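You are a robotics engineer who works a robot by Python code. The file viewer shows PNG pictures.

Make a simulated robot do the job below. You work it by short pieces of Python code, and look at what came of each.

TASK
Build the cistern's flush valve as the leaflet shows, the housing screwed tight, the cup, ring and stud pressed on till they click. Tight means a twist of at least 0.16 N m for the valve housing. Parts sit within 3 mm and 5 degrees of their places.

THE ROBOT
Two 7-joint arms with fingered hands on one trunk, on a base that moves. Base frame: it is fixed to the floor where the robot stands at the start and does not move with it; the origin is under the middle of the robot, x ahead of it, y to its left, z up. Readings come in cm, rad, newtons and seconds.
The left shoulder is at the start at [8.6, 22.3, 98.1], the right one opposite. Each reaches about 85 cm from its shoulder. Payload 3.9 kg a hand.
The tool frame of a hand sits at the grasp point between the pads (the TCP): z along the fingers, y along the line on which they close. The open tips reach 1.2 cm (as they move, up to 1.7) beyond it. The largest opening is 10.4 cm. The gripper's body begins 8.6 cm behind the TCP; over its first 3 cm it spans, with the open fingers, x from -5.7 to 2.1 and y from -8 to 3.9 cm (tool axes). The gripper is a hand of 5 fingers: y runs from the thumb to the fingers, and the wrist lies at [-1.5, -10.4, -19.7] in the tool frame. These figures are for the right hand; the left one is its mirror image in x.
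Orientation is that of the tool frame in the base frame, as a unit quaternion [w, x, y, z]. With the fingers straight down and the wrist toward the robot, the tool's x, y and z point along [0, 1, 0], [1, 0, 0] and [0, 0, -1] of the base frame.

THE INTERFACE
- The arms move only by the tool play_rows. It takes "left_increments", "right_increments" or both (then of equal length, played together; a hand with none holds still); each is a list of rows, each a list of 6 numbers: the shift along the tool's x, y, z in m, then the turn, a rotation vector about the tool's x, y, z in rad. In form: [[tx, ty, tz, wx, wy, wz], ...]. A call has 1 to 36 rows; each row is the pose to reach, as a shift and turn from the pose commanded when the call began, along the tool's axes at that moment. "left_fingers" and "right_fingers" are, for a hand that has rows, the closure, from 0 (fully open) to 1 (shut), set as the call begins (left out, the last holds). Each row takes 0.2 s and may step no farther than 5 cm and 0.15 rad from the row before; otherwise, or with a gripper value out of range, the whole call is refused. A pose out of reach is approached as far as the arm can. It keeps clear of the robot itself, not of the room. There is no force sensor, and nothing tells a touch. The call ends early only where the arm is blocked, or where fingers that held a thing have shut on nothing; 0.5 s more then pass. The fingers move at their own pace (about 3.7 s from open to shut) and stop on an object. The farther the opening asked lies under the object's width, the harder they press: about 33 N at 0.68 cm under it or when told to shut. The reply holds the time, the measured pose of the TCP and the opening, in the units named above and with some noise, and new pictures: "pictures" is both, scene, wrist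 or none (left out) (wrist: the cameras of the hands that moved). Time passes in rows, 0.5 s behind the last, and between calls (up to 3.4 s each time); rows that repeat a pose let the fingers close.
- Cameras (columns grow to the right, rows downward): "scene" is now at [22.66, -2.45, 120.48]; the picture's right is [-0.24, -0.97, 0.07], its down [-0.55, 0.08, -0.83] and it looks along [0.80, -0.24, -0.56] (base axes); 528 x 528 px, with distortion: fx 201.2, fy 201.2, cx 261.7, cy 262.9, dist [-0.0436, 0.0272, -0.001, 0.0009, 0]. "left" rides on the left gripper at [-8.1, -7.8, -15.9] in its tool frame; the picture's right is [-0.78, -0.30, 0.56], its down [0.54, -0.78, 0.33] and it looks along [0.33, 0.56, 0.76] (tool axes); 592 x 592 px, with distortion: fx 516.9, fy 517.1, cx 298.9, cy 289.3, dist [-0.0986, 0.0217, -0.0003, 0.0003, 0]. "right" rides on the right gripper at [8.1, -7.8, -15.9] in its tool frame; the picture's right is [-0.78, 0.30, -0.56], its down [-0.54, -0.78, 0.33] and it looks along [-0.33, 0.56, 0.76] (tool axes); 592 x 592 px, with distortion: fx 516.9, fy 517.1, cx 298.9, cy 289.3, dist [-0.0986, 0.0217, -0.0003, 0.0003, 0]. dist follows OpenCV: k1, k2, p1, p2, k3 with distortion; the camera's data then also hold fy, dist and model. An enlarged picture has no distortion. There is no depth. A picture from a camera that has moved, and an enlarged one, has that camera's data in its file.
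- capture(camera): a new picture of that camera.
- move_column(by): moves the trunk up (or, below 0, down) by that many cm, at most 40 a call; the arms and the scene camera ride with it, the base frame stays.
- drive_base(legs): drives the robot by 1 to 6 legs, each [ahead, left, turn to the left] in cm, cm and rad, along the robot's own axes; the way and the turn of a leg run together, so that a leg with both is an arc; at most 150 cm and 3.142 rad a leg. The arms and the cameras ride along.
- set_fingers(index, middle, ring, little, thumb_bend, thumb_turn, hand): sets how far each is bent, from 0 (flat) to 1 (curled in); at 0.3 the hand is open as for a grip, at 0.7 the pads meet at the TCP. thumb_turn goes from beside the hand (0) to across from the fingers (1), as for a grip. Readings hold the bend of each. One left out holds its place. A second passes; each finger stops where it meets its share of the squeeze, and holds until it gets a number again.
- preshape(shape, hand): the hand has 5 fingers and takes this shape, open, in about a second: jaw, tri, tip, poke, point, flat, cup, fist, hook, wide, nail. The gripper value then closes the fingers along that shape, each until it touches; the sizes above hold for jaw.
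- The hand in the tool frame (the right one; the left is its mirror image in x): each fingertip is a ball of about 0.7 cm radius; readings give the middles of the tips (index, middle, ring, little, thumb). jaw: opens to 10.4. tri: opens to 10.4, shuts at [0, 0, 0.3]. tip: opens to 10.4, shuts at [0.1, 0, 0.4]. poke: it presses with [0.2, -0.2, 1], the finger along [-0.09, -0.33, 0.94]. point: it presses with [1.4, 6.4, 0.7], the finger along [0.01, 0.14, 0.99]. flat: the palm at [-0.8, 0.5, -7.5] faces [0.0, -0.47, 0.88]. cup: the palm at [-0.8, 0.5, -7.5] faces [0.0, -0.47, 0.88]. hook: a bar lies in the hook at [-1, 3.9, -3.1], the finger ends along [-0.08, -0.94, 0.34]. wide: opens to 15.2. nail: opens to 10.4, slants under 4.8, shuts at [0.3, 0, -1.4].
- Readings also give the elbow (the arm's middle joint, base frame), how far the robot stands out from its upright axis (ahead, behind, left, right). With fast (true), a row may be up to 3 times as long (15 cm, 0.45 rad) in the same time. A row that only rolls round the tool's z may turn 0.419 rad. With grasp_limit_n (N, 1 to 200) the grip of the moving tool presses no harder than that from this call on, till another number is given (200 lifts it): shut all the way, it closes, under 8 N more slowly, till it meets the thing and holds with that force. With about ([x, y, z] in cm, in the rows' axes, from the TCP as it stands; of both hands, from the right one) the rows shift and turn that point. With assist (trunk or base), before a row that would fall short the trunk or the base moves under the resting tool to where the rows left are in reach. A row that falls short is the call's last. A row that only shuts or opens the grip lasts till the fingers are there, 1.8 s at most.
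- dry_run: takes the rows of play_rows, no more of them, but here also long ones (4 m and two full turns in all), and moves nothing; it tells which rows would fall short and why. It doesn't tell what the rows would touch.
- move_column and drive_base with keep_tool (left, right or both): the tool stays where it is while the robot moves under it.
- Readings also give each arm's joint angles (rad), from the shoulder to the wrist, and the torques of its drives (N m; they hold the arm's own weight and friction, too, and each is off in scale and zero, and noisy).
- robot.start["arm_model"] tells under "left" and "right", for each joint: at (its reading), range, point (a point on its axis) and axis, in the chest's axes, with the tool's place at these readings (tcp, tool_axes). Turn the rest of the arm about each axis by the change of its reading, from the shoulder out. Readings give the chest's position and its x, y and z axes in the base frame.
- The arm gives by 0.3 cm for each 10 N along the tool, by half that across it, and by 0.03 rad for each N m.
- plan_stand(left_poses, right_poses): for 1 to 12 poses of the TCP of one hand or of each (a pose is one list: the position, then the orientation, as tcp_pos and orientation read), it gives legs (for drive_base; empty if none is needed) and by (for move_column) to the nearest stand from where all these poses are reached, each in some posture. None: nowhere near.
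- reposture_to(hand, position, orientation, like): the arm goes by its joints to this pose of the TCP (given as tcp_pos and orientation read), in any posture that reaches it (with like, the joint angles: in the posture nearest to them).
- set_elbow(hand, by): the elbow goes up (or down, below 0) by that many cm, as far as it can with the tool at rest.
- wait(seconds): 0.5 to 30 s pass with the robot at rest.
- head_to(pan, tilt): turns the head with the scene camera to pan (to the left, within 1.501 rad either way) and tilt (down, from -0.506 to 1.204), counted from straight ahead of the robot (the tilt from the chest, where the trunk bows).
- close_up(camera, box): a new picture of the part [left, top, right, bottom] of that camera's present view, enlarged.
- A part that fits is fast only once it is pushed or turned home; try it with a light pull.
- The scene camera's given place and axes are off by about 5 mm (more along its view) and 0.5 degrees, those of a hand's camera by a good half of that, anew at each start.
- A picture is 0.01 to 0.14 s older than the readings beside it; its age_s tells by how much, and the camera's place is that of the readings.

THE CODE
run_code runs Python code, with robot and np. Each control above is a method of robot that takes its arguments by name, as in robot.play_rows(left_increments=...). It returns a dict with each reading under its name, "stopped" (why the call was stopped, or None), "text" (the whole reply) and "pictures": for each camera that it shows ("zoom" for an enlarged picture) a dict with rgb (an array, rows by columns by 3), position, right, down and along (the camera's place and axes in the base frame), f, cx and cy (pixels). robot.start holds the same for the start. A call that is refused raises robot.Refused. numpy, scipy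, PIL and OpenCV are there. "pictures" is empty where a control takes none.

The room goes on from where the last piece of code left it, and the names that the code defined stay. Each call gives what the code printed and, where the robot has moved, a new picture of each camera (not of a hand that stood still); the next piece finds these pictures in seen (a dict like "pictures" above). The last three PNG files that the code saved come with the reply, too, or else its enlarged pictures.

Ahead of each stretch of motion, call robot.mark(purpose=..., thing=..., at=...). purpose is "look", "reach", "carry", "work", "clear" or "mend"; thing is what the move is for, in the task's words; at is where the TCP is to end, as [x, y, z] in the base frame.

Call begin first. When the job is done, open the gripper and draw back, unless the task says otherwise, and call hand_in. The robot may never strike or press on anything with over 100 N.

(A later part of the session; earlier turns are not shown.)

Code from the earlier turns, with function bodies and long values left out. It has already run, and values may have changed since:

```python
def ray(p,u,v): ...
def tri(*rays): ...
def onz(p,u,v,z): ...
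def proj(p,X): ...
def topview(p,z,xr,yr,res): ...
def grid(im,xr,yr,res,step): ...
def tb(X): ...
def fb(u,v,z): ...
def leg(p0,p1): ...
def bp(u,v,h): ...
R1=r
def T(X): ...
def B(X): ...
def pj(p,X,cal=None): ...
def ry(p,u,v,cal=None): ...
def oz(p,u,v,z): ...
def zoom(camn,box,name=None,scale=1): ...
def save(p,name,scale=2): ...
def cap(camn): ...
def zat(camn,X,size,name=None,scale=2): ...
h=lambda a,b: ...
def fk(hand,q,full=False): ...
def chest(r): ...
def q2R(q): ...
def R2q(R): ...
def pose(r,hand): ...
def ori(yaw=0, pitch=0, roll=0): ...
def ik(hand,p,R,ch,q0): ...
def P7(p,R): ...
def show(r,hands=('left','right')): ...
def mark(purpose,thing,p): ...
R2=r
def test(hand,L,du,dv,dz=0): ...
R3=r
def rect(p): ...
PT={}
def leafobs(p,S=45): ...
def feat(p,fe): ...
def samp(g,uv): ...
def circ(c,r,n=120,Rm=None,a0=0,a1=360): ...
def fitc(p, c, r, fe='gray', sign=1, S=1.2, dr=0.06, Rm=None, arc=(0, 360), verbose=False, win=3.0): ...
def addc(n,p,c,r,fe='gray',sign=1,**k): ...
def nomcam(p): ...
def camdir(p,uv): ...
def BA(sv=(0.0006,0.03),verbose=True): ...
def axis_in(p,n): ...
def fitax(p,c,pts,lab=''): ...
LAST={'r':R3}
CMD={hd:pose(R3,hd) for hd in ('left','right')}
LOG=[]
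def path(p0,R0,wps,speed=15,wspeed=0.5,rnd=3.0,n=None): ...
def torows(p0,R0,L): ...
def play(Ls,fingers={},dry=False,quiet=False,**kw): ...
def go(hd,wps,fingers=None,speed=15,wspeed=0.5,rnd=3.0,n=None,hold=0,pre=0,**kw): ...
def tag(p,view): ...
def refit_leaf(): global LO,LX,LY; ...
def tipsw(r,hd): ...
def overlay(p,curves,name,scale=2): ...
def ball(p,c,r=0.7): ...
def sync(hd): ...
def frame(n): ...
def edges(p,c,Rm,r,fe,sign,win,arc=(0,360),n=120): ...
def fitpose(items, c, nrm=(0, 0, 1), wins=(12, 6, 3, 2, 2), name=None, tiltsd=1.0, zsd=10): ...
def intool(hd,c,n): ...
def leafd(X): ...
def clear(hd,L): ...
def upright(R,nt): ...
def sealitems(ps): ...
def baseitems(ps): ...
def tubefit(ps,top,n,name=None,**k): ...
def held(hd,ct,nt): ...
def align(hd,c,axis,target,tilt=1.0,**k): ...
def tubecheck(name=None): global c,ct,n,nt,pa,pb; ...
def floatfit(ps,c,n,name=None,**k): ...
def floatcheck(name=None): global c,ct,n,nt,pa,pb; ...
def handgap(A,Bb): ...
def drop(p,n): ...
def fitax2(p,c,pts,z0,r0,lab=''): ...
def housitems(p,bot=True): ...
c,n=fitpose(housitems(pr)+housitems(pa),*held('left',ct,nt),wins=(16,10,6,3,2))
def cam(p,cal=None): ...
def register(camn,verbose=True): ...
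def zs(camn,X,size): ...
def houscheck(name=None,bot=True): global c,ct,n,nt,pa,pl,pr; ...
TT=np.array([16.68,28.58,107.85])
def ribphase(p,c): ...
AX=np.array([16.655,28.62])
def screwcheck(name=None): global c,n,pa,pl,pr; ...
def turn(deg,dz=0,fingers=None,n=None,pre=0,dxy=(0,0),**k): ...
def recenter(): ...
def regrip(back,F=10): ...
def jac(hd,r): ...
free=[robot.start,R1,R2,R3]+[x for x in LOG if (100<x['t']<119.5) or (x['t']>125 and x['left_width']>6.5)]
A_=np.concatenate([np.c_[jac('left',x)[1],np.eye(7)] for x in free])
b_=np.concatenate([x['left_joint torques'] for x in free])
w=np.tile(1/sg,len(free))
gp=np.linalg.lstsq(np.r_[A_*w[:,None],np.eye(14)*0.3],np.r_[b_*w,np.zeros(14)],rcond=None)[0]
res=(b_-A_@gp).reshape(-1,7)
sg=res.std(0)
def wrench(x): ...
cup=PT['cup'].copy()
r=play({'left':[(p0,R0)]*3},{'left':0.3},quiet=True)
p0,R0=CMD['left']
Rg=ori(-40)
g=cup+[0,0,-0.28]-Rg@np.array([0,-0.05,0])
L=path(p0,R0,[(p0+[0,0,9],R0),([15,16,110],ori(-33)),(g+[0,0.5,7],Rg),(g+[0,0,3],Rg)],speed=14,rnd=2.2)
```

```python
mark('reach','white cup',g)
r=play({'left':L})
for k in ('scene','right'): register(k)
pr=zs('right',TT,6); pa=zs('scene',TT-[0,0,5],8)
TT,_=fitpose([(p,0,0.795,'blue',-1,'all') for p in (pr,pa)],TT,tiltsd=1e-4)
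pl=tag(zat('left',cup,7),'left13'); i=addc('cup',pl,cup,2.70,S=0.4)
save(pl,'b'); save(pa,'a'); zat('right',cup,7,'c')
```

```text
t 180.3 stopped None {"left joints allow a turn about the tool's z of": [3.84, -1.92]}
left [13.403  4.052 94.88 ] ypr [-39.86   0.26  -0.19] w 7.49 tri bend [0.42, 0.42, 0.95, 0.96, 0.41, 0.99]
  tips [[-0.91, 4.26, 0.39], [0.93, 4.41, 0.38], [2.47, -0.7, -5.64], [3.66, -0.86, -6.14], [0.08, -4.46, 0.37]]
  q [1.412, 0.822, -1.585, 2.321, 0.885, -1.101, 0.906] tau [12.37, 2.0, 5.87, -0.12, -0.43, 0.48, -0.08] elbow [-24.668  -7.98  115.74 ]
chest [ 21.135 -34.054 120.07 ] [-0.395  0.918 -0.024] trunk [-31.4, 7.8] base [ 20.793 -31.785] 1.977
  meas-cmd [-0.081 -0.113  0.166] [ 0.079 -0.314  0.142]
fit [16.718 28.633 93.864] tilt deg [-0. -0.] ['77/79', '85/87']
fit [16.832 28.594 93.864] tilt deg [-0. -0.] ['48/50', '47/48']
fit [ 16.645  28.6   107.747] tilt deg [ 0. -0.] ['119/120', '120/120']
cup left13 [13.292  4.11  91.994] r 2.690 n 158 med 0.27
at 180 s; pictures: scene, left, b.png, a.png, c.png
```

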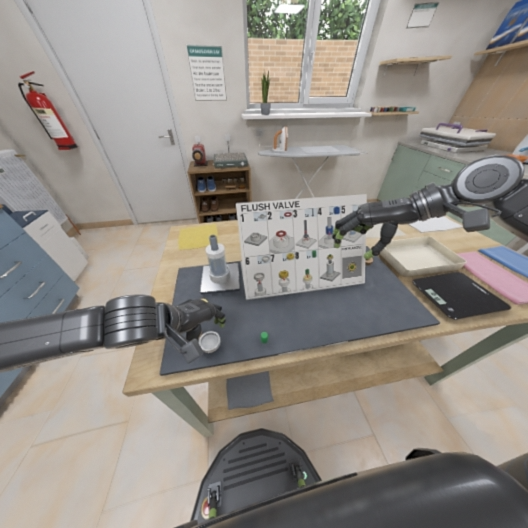

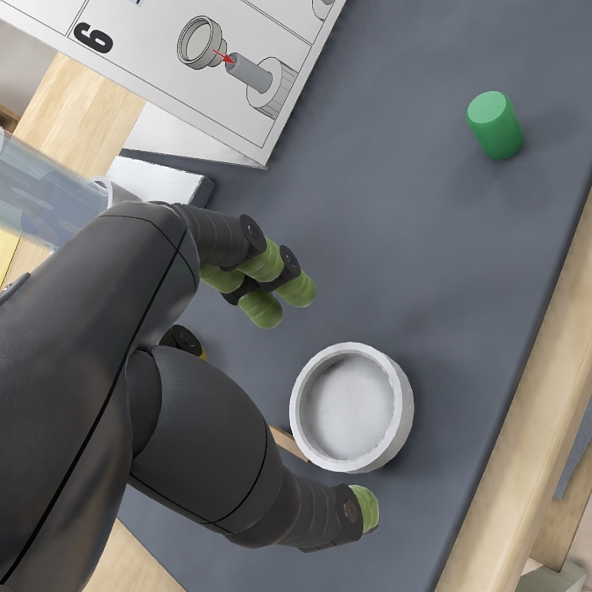

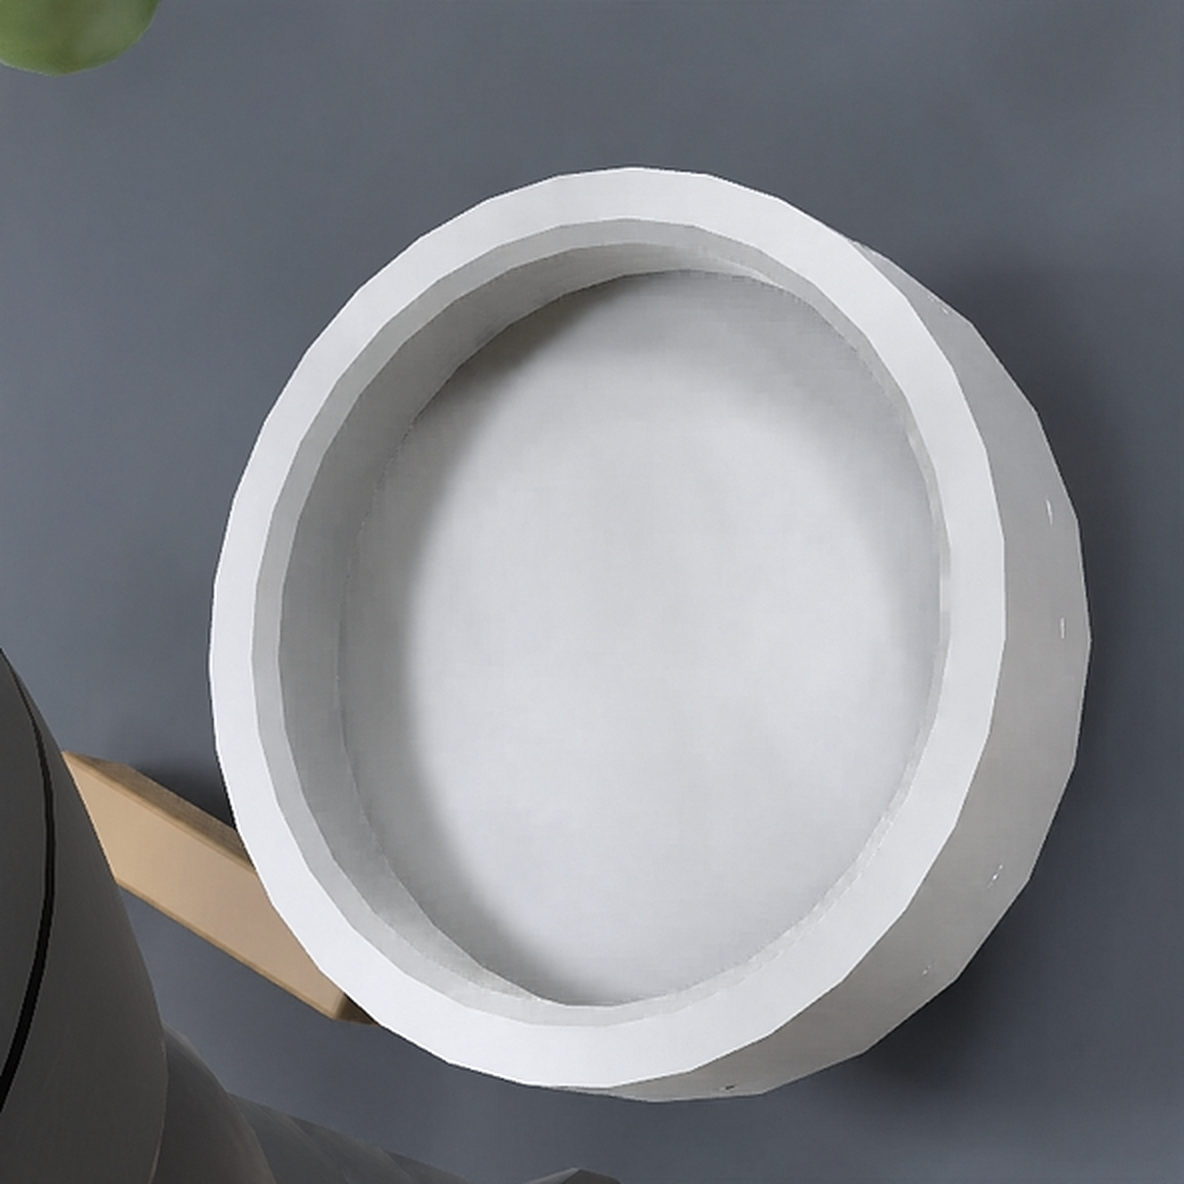

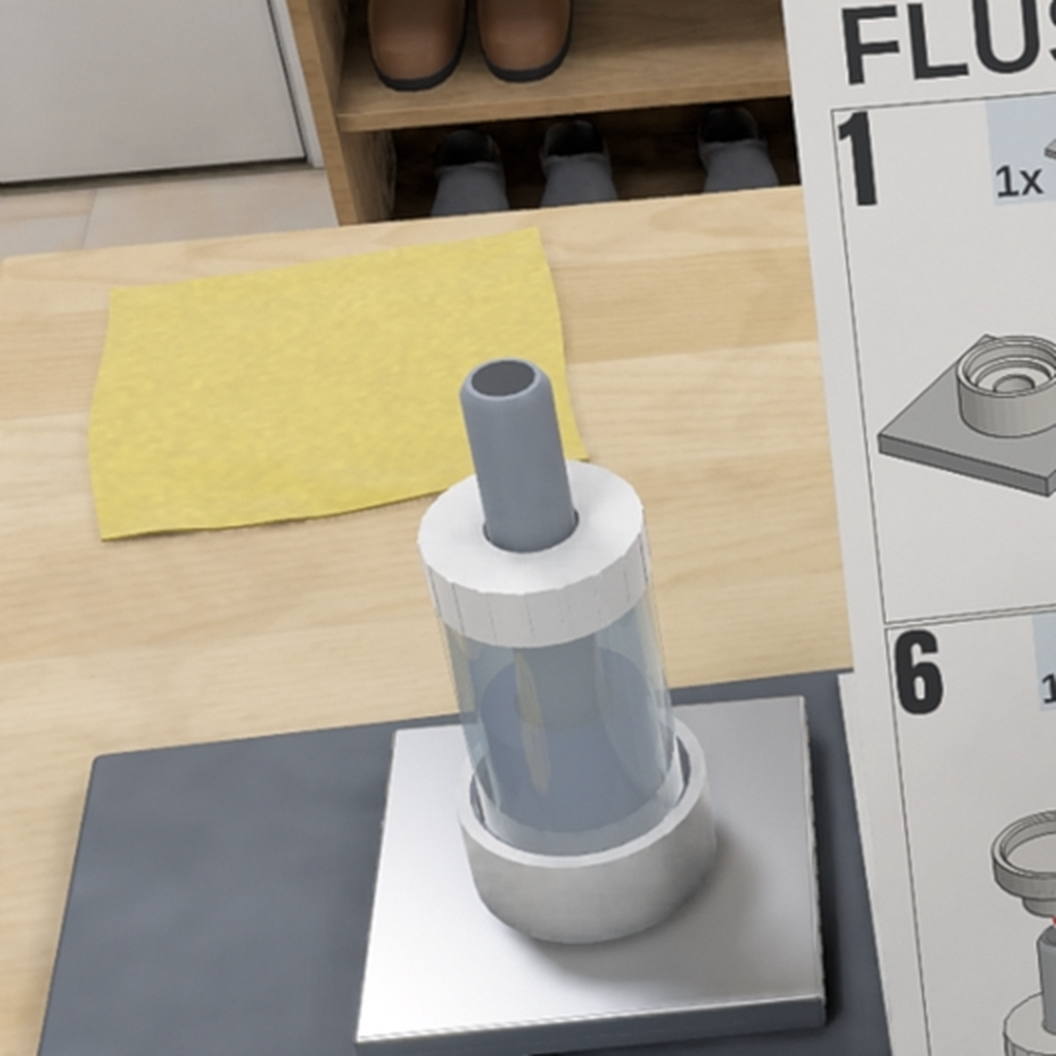

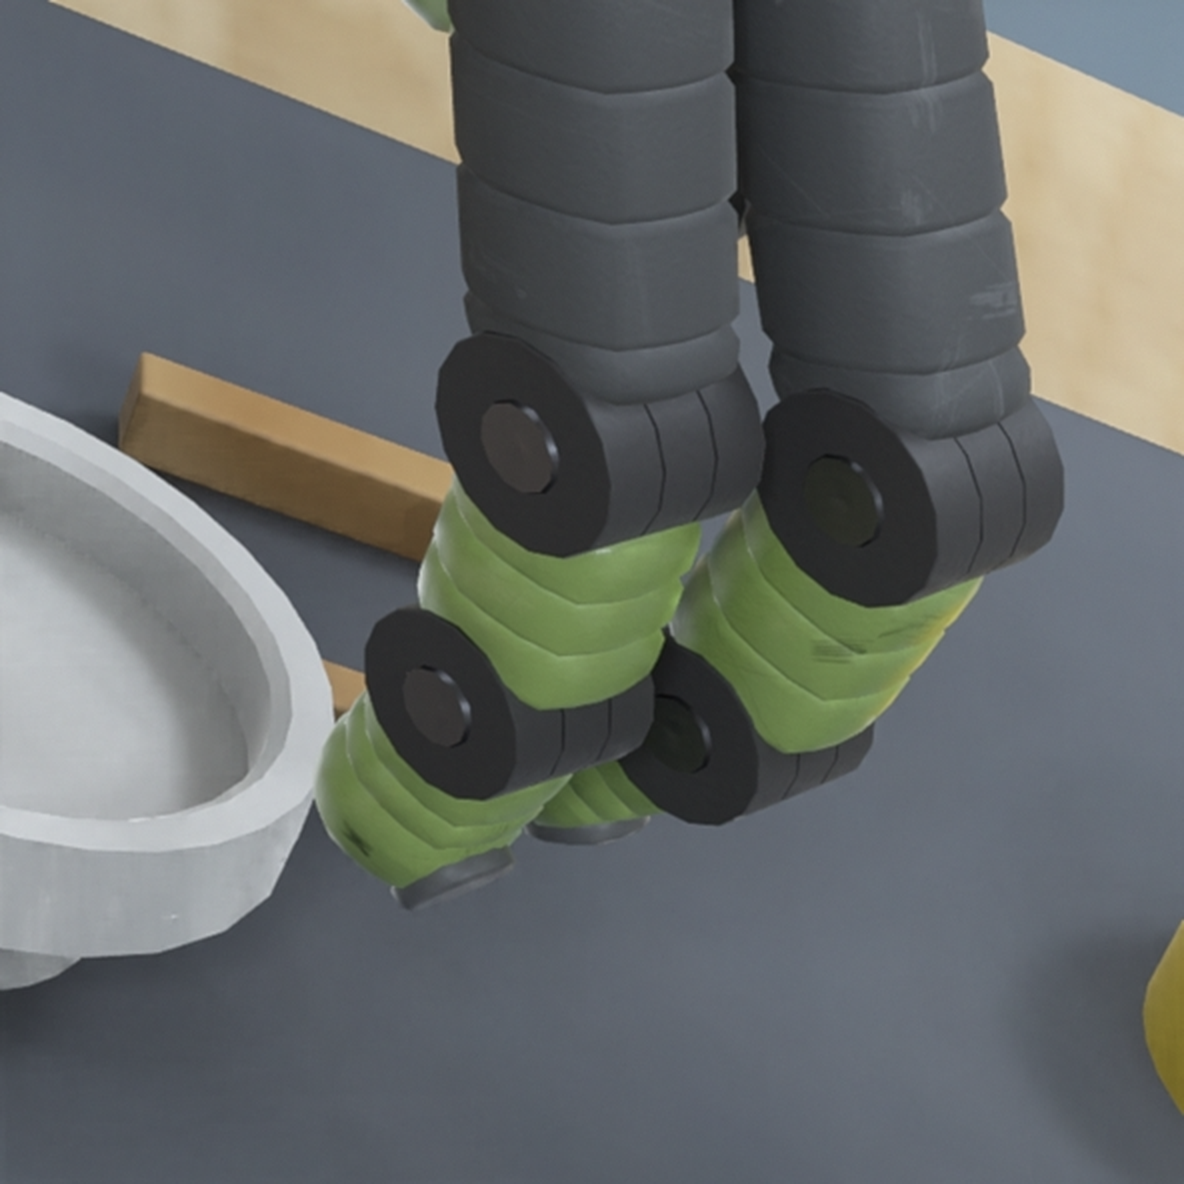

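```python
c=axis_in(pl,'cup')
fitax2(pl,c,[(640,218),(253,640),(951,560),(590,1026)],92,2.3,'ch top')
fitax2(pl,c,[(640,243),(278,640),(941,560),(590,1008)],92,2.3,'ch bot')
fitax2(pl,c,[(690,269),(338,680),(500,331),(420,925)],91,2.3,'floor')
fitax2(pl,c,[(1091,640),(660,1102),(1035,408),(955,980),(860,1054)],91,2.7,'wall bottom')
g=np.array([13.35,4.12,91.72])-Rg@np.array([0,-0.05,0]); sync('left')
r=go('left',[(g,Rg)],fingers=0.35,speed=6,quiet=True); e=pose(r,'left')[0]-g; print(e)
r=play({'left':[(g-0.6*e,Rg)]*4},{'left':1.0},grasp_limit_n=15)
ct,nt=intool('left',np.array([13.35,4.12,cup[2]]),np.array([0,0,1.]))
pl=zat('left',cup,8,'b'); pa=zat('scene',cup,8,'a')
```

```text
ch top z 91.98 (d -0.01) r 2.370 [ 0.01 -0.   -0.   -0.  ]
ch bot z 91.86 (d -0.13) r 2.255 [-0.01  0.    0.    0.  ]
floor z 91.11 (d -0.89) r 2.303 [-0.03 -0.01 -0.01  0.04]
wall bottom z 90.78 (d -1.21) r 2.701 [-0. -0.  0. -0. -0.]
[ 0.042 -0.028 -0.17 ]
t 182.9 stopped None {"left joints allow a turn about the tool's z of": [3.84, -1.92]}
left [13.415  4.188 91.58 ] ypr [-39.86   0.08   0.24] w 4.82 tri bend [0.53, 0.53, 0.96, 0.97, 0.51, 1.0]
  tips [[-0.87, 2.89, 0.33], [0.91, 2.96, 0.28], [2.57, -0.73, -5.65], [3.58, -0.77, -6.33], [-0.05, -3.36, 0.28]]
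  q [1.335, 0.805, -1.62, 2.286, 0.78, -1.075, 0.913] tau [11.83, 1.81, 5.44, 1.01, -0.56, 0.4, -0.08] elbow [-24.175  -8.015 113.47 ]
chest [ 21.135 -34.054 120.06 ] [-0.395  0.918 -0.024] trunk [-31.4, 7.8] base [ 20.793 -31.785] 1.977
  meas-cmd [ 0.057  0.013 -0.242] [0.216 0.138 0.142]
in tool [ 0.008 -0.093 -0.414] [ 0.004  0.001 -1.   ]
at 183 s; pictures: scene, left, b.png, a.png
```

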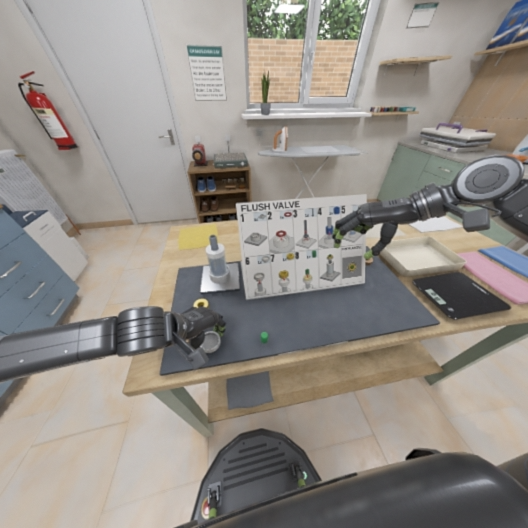

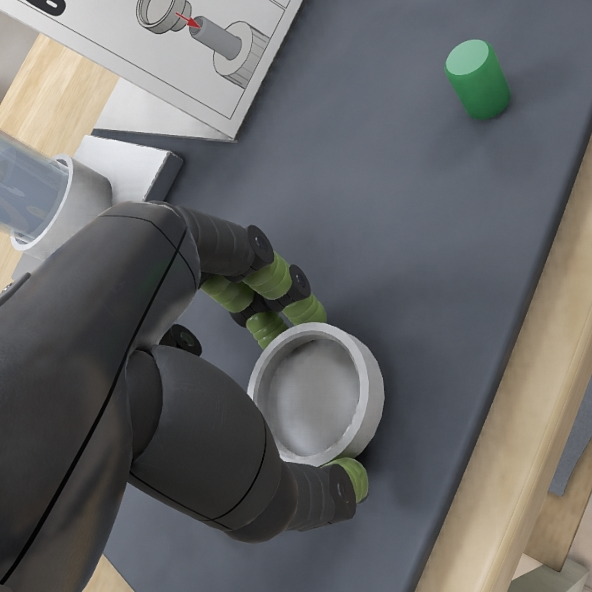

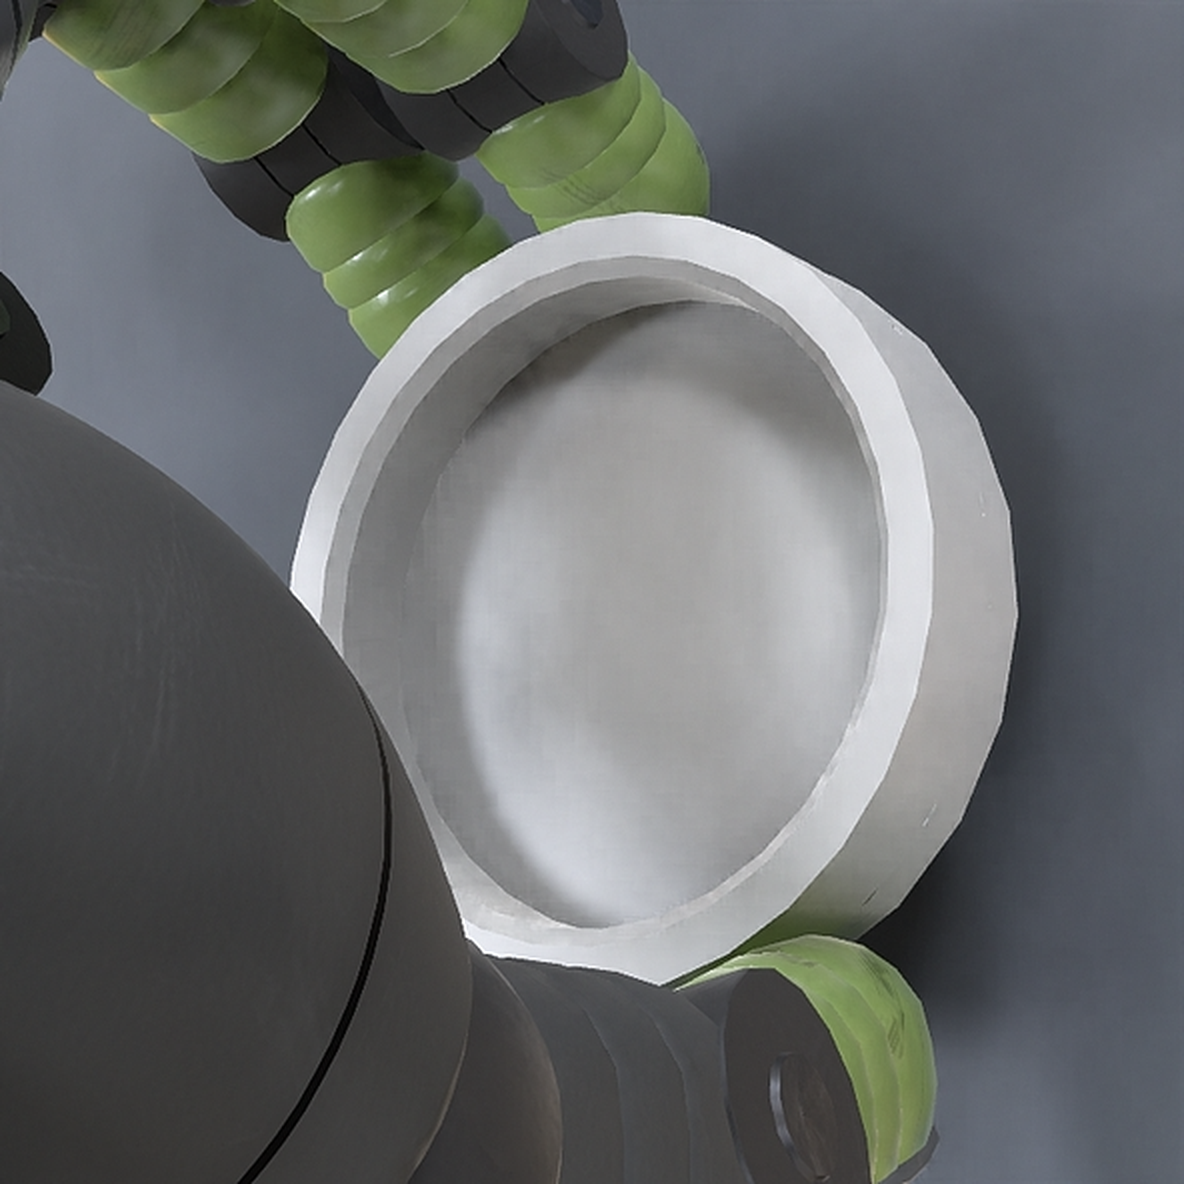

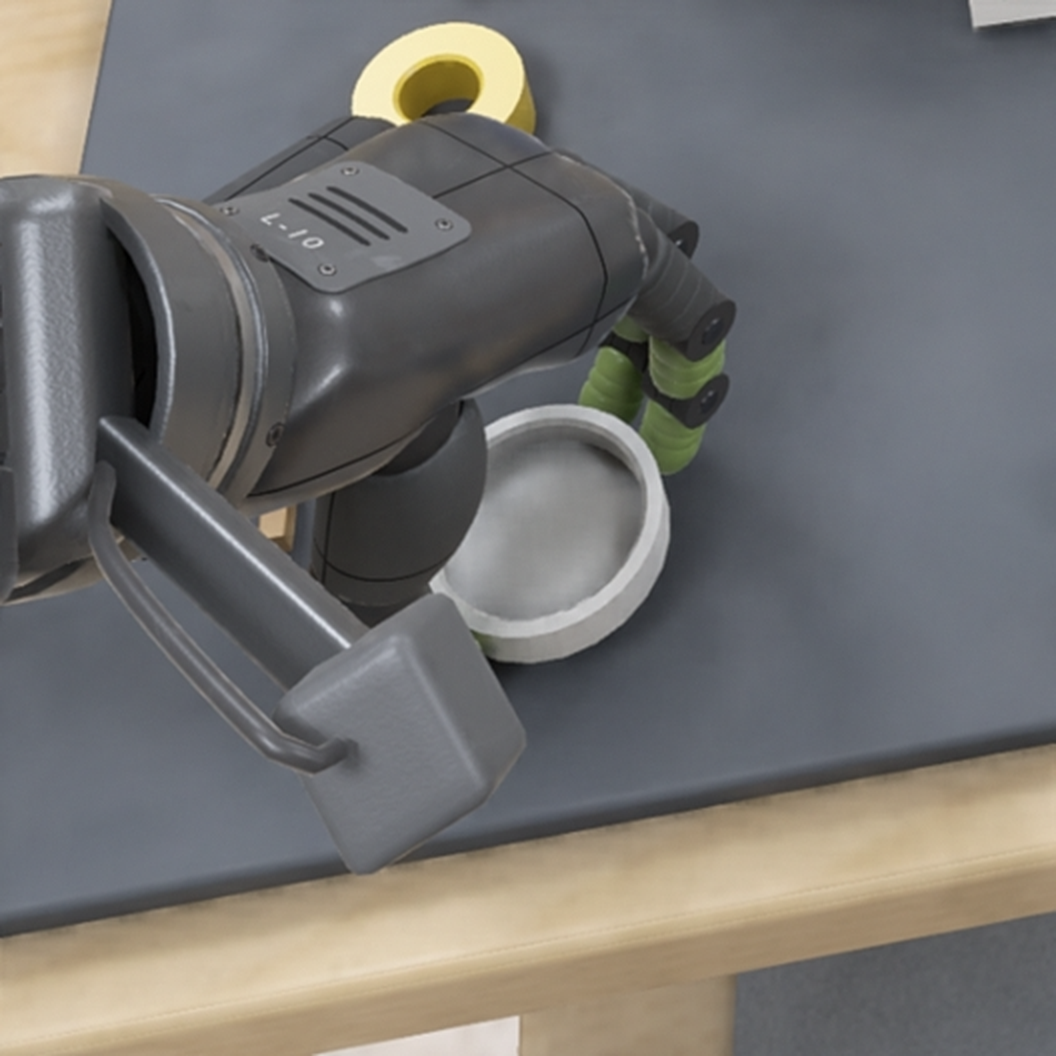

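```python
sync('left'); p0,R0=CMD['left']; Rb=upright(ori(-35),nt); tgt=TT+[0,0,3.7]-Rb@ct
mark('carry','white cup onto the tube',tgt-[0,0,2.3])
r=go('left',[(p0+[0,0,5],R0),([15,15,111],ori(-37)),(tgt+[-0.3,-2,2.3],Rb),(tgt+[0,0,1.2],Rb),(tgt,Rb)],speed=14,rnd=2)
def cupitems(p): return [(p,0,2.70,'gray',1,'all'),(p,0,2.37,'gray',-1,'all'),(p,-1.2,2.70,'gray',0,'near')]
def partcheck(items,name=None,size=7,held_=True,wins=(24,16,10,6,3,2)):
    global c,n,ct,nt,pa,pr,pl
    import io,contextlib
    with contextlib.redirect_stdout(io.StringIO()):
        for k in ('scene','right','left'): register(k)
    if held_: c,n=held('left',ct,nt)
    pl=zs('left',c-n,size); pr=zs('right',c-n*1.5,size); pa=zs('scene',c-n*4,size)
    c,n=fitpose(items(pr)+items(pa),c,n,wins=wins,name=name)
    if held_:
        ct,nt=intool('left',c,n)
        print('left cam',end=' '); fitpose(items(pl),c,n,wins=wins,zsd=0.003)
    print('off axis',(c-TT),'wrench',np.round(wrench(LAST['r']),2))
partcheck(cupitems,'ba')
```

```text
t 187.8 stopped None {"left joints allow a turn about the tool's z of": [0.873, -1.92]}
left [ 16.801  28.757 111.08 ] ypr [-35.35   0.1    0.13] w 4.53 tri bend [0.53, 0.54, 1.0, 1.0, 0.52, 1.0]
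  tips [[-0.87, 2.89, 0.33], [0.96, 2.73, 0.35], [2.48, -0.52, -6.61], [3.72, -0.7, -6.96], [-0.07, -3.31, 0.24]]
  q [1.707, 0.354, -1.396, 1.229, 1.44, -1.178, 0.26] tau [19.29, 1.55, 5.76, -0.43, -0.23, 0.5, -0.01] elbow [-11.907   0.336 123.78 ]
chest [ 21.237 -33.987 119.94 ] [-0.395  0.918 -0.025] trunk [-31.4, 7.8] base [ 20.793 -31.785] 1.977
  meas-cmd [0.097 0.084 0.047] [-0.048 -0.109 -0.354]
fit [ 16.75   28.639 111.436] tilt deg [-1.942  1.629] ['106/106', '101/107', '47/48', '79/91', '78/85', '35/39']
in tool [-0.026 -0.125 -0.356] [ 0.046  0.005 -0.999]
left cam fit [ 16.781  28.702 111.41 ] tilt deg [-1.861  1.661] ['74/80', '88/89', '37/38']
off axis [0.105 0.039 3.689] wrench [-0.43 -0.67  0.31  0.05  0.03  0.01]
at 188 s; pictures: scene, left, b.png, a.png
```

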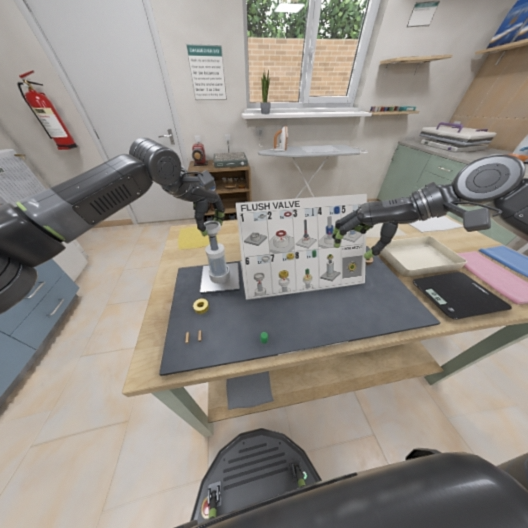

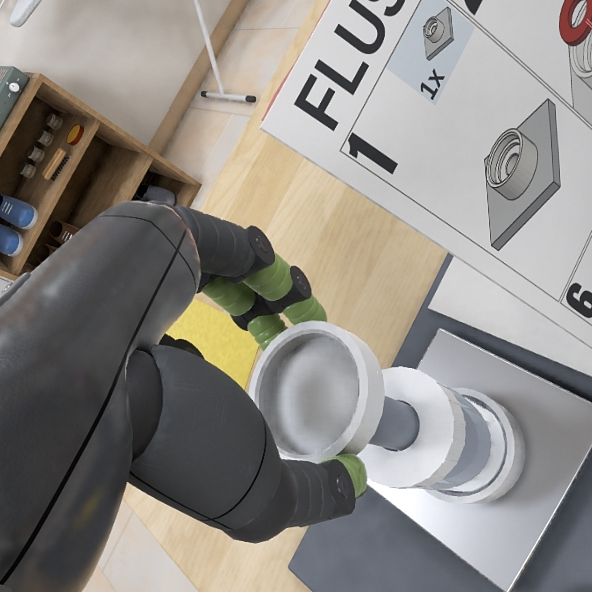

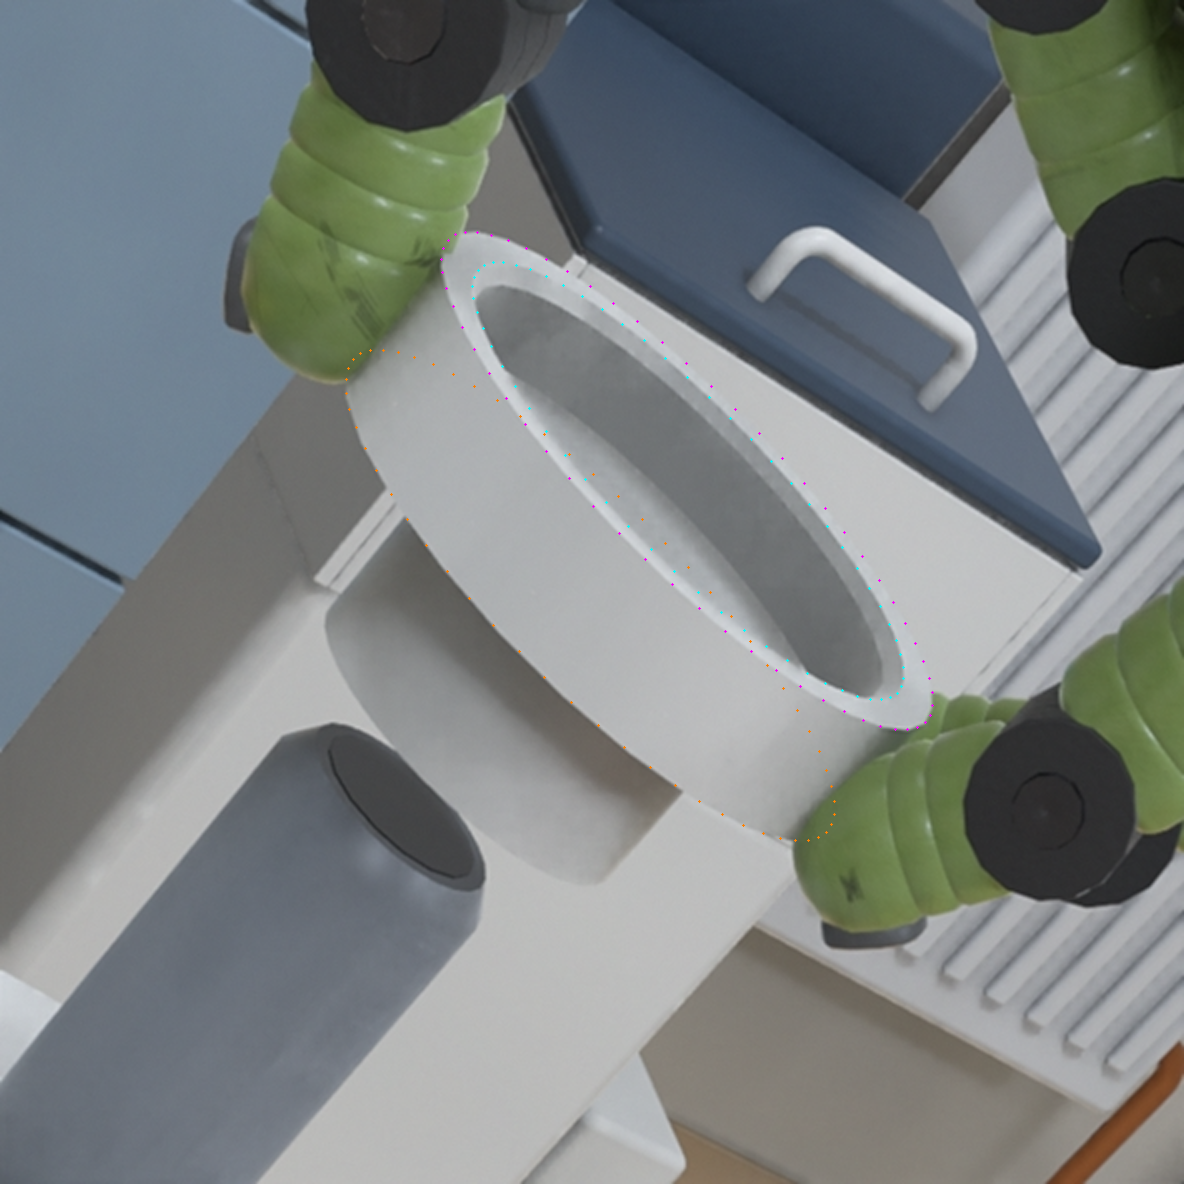

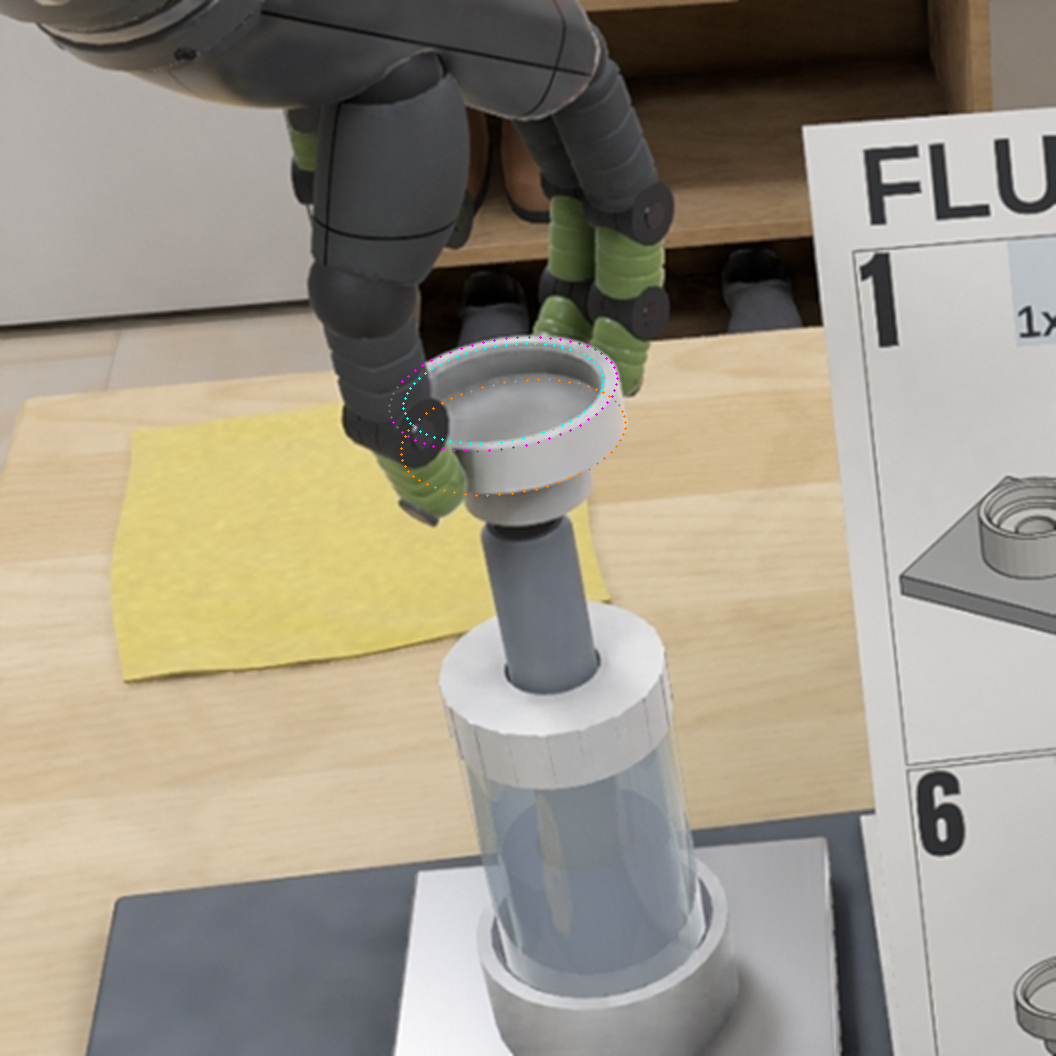

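```python
r=align('left',c-2.8*n,n,TT+[0,0,0.3],n=3,quiet=True)
partcheck(cupitems)
p0,R0=CMD['left']; e=(c-2.8*n-TT); e[2]=0
if np.linalg.norm(e)<0.25:
    r=play({'left':[(p0-0.6*e+[0,0,-z],R0) for z in (0.1,0.4,0.75,1.1)]})
    partcheck(cupitems,'ba')
```

```text
fit [ 16.602  28.528 110.838] tilt deg [0.23 0.24] ['108/110', '110/110', '48/49', '54/67', '74/75', '29/38']
in tool [-0.11  -0.225 -0.343] [ 0.047  0.004 -0.999]
left cam fit [ 16.631  28.625 110.778] tilt deg [0.354 0.272] ['75/79', '89/90', '38/38']
off axis [-0.044 -0.073  3.091] wrench [ 0.46  0.49 -0.89  0.02  0.03  0.04]
t 190.0 stopped None {"left joints allow a turn about the tool's z of": [1.047, -1.92]}
left [ 16.587  28.681 109.35 ] ypr [-35.35  -0.1    2.76] w 4.56 tri bend [0.53, 0.54, 1.0, 1.0, 0.52, 1.0]
  tips [[-0.87, 2.89, 0.33], [0.96, 2.73, 0.35], [2.48, -0.52, -6.61], [3.72, -0.7, -6.96], [-0.07, -3.31, 0.24]]
  q [1.689, 0.36, -1.422, 1.269, 1.382, -1.161, 0.288] tau [18.34, 0.42, 6.38, -1.44, -0.27, 0.61, -0.08] elbow [-11.949   0.094 123.16 ]
chest [ 21.237 -33.987 119.93 ] [-0.395  0.918 -0.025] trunk [-31.4, 7.8] base [ 20.793 -31.785] 1.977
  meas-cmd [-0.13  -0.098 -0.043] [-0.266  0.319  0.012]
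fit [ 16.618  28.555 109.642] tilt deg [0.429 0.189] ['114/115', '103/105', '45/45', '46/88', '53/68', '38/44']
in tool [-0.084 -0.086 -0.297] [ 0.044  0.005 -0.999]
left cam fit [ 16.684  28.621 109.569] tilt deg [0.555 0.245] ['75/82', '87/94', '36/38']
off axis [-0.027 -0.045  1.896] wrench [-0.26  0.4   0.45 -0.04 -0.02 -0.1 ]
at 190 s; pictures: scene, left, b.png, a.png
```

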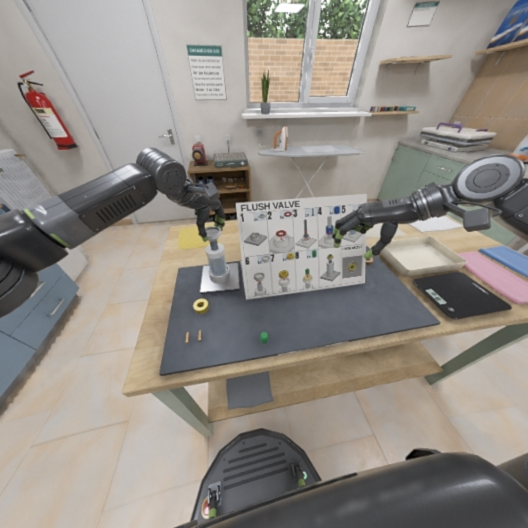

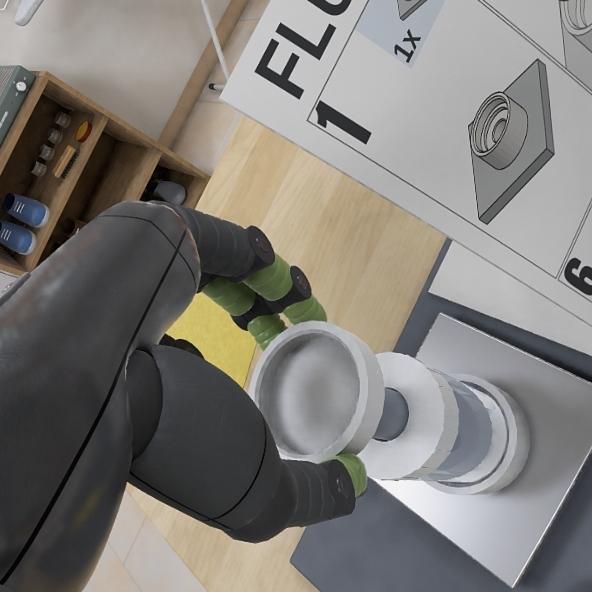

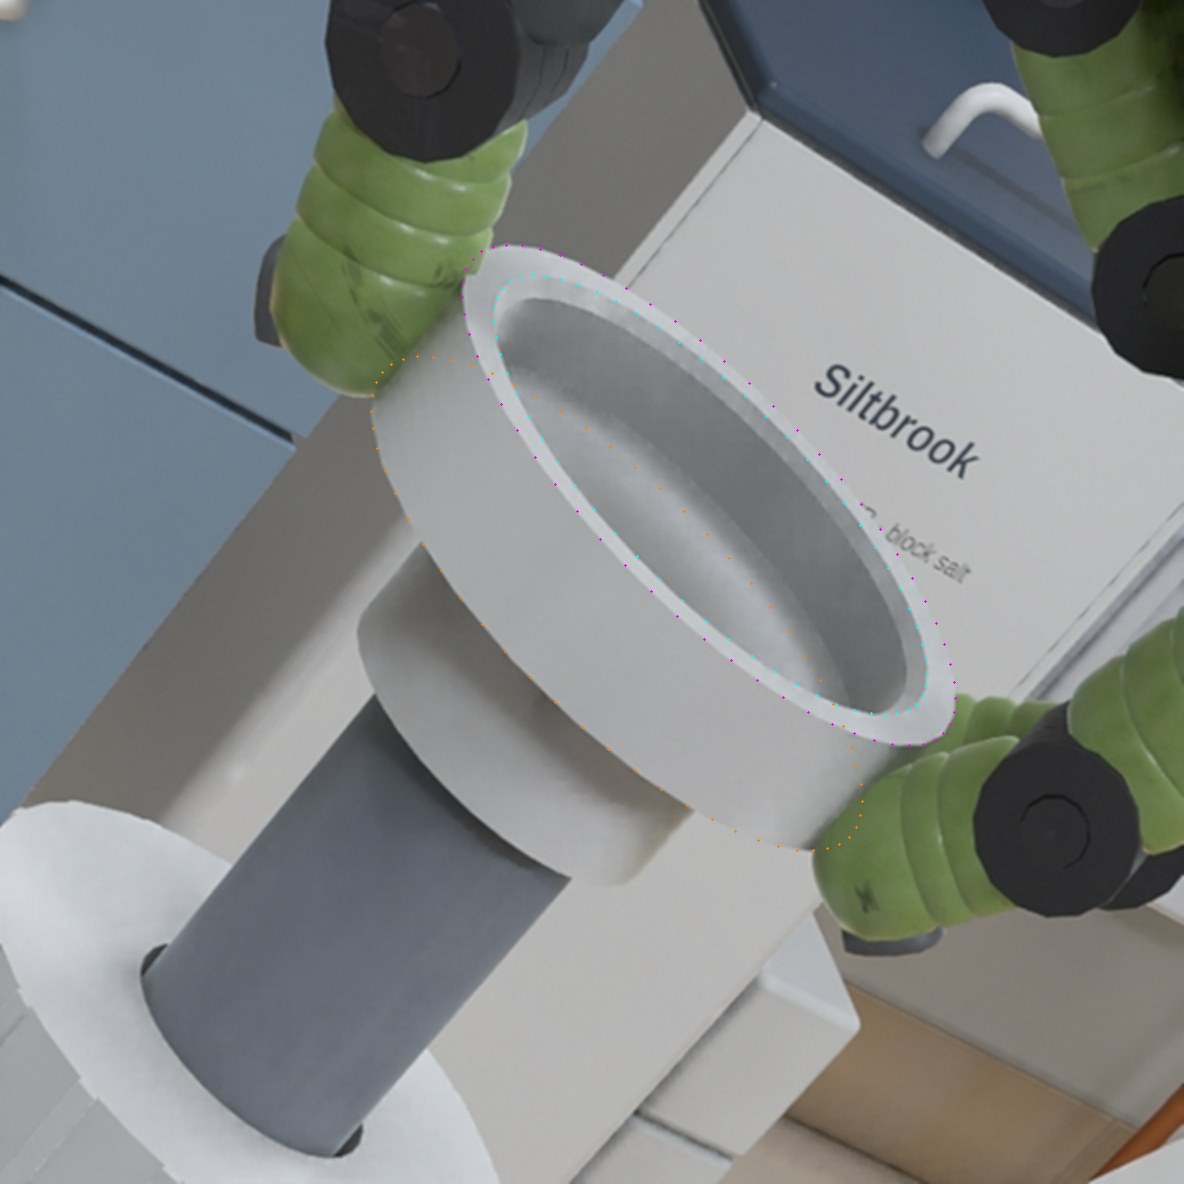

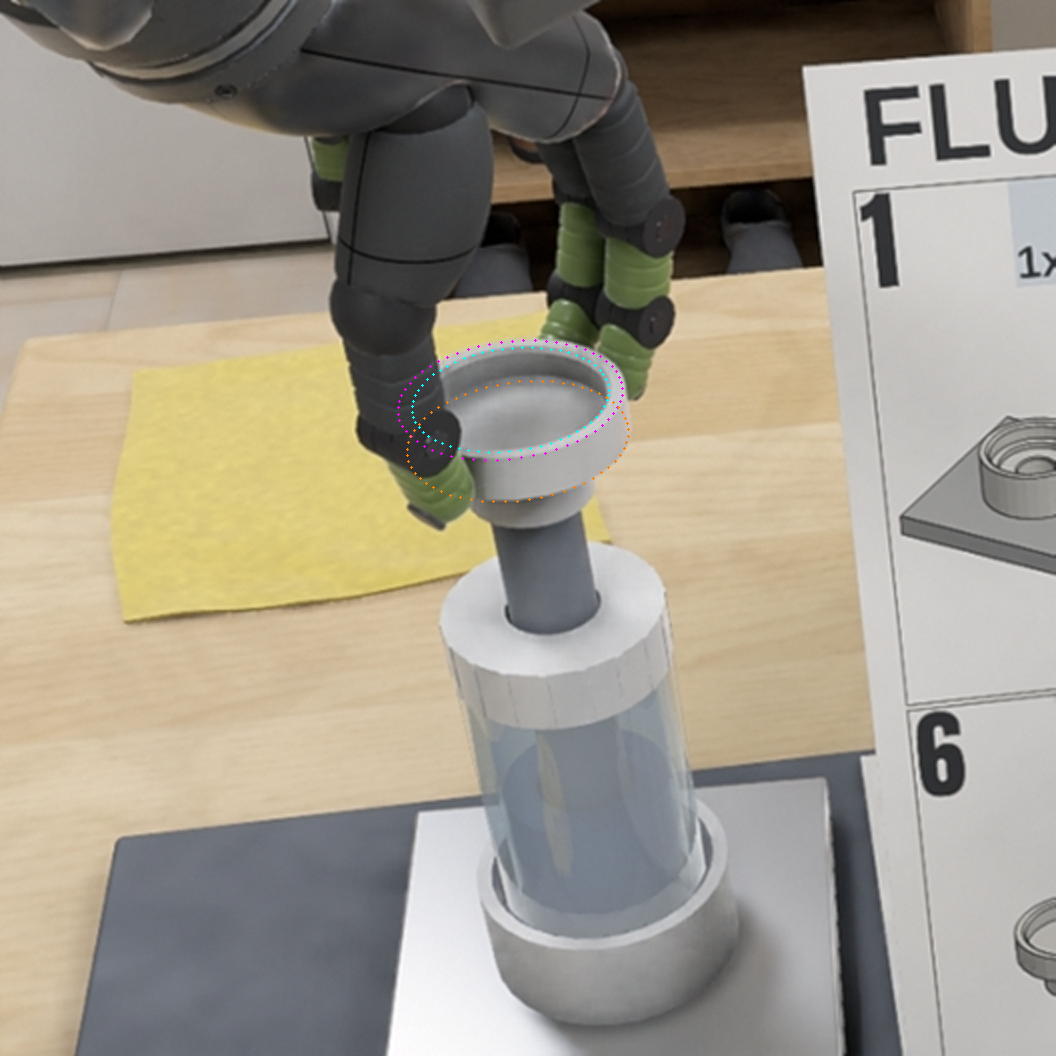

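```python
mark('work','press the cup on till it clicks',TT+[0,0,0.9])
p0,R0=CMD['left']
r=play({'left':[(p0+[0.02,0.02,-z],R0) for z in (0.15,0.4,0.65,0.85,0.95)]},{'left':1.0},grasp_limit_n=22)
partcheck(cupitems,'ba')
```

```text
t 191.3 stopped None {"left joints allow a turn about the tool's z of": [1.047, -1.92]}
left [ 16.868  28.87  108.64 ] ypr [-35.35   0.02   2.77] w 4.22 tri bend [0.53, 0.54, 1.0, 1.0, 0.55, 1.0]
  tips [[-0.83, 2.82, 0.43], [0.86, 2.83, 0.43], [2.48, -0.52, -6.61], [3.72, -0.7, -6.96], [0.04, -3.3, 0.3]]
  q [1.7, 0.358, -1.454, 1.269, 1.395, -1.134, 0.293] tau [16.65, 0.65, 4.79, -0.94, -0.18, 0.35, -0.06] elbow [-11.949   0.094 123.16 ]
chest [ 21.272 -33.872 119.69 ] [-0.395  0.918 -0.026] trunk [-31.4, 7.8] base [ 20.793 -31.785] 1.977
  meas-cmd [0.131 0.071 0.197] [-0.166  0.265  0.009]
fit [ 16.77   28.58  109.059] tilt deg [ 0.96  -0.253] ['107/110', '105/106', '42/42', '73/87', '73/76', '37/43']
in tool [-0.067 -0.294 -0.423] [ 0.032  0.006 -0.999]
left cam fit [ 16.795  28.672 108.943] tilt deg [ 1.23  -0.251] ['73/77', '88/88', '33/38']
off axis [ 0.124 -0.02   1.312] wrench [ 0.4   0.38 -3.41  0.01  0.   -0.06]
at 191 s; pictures: scene, left, b.png, a.png
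```

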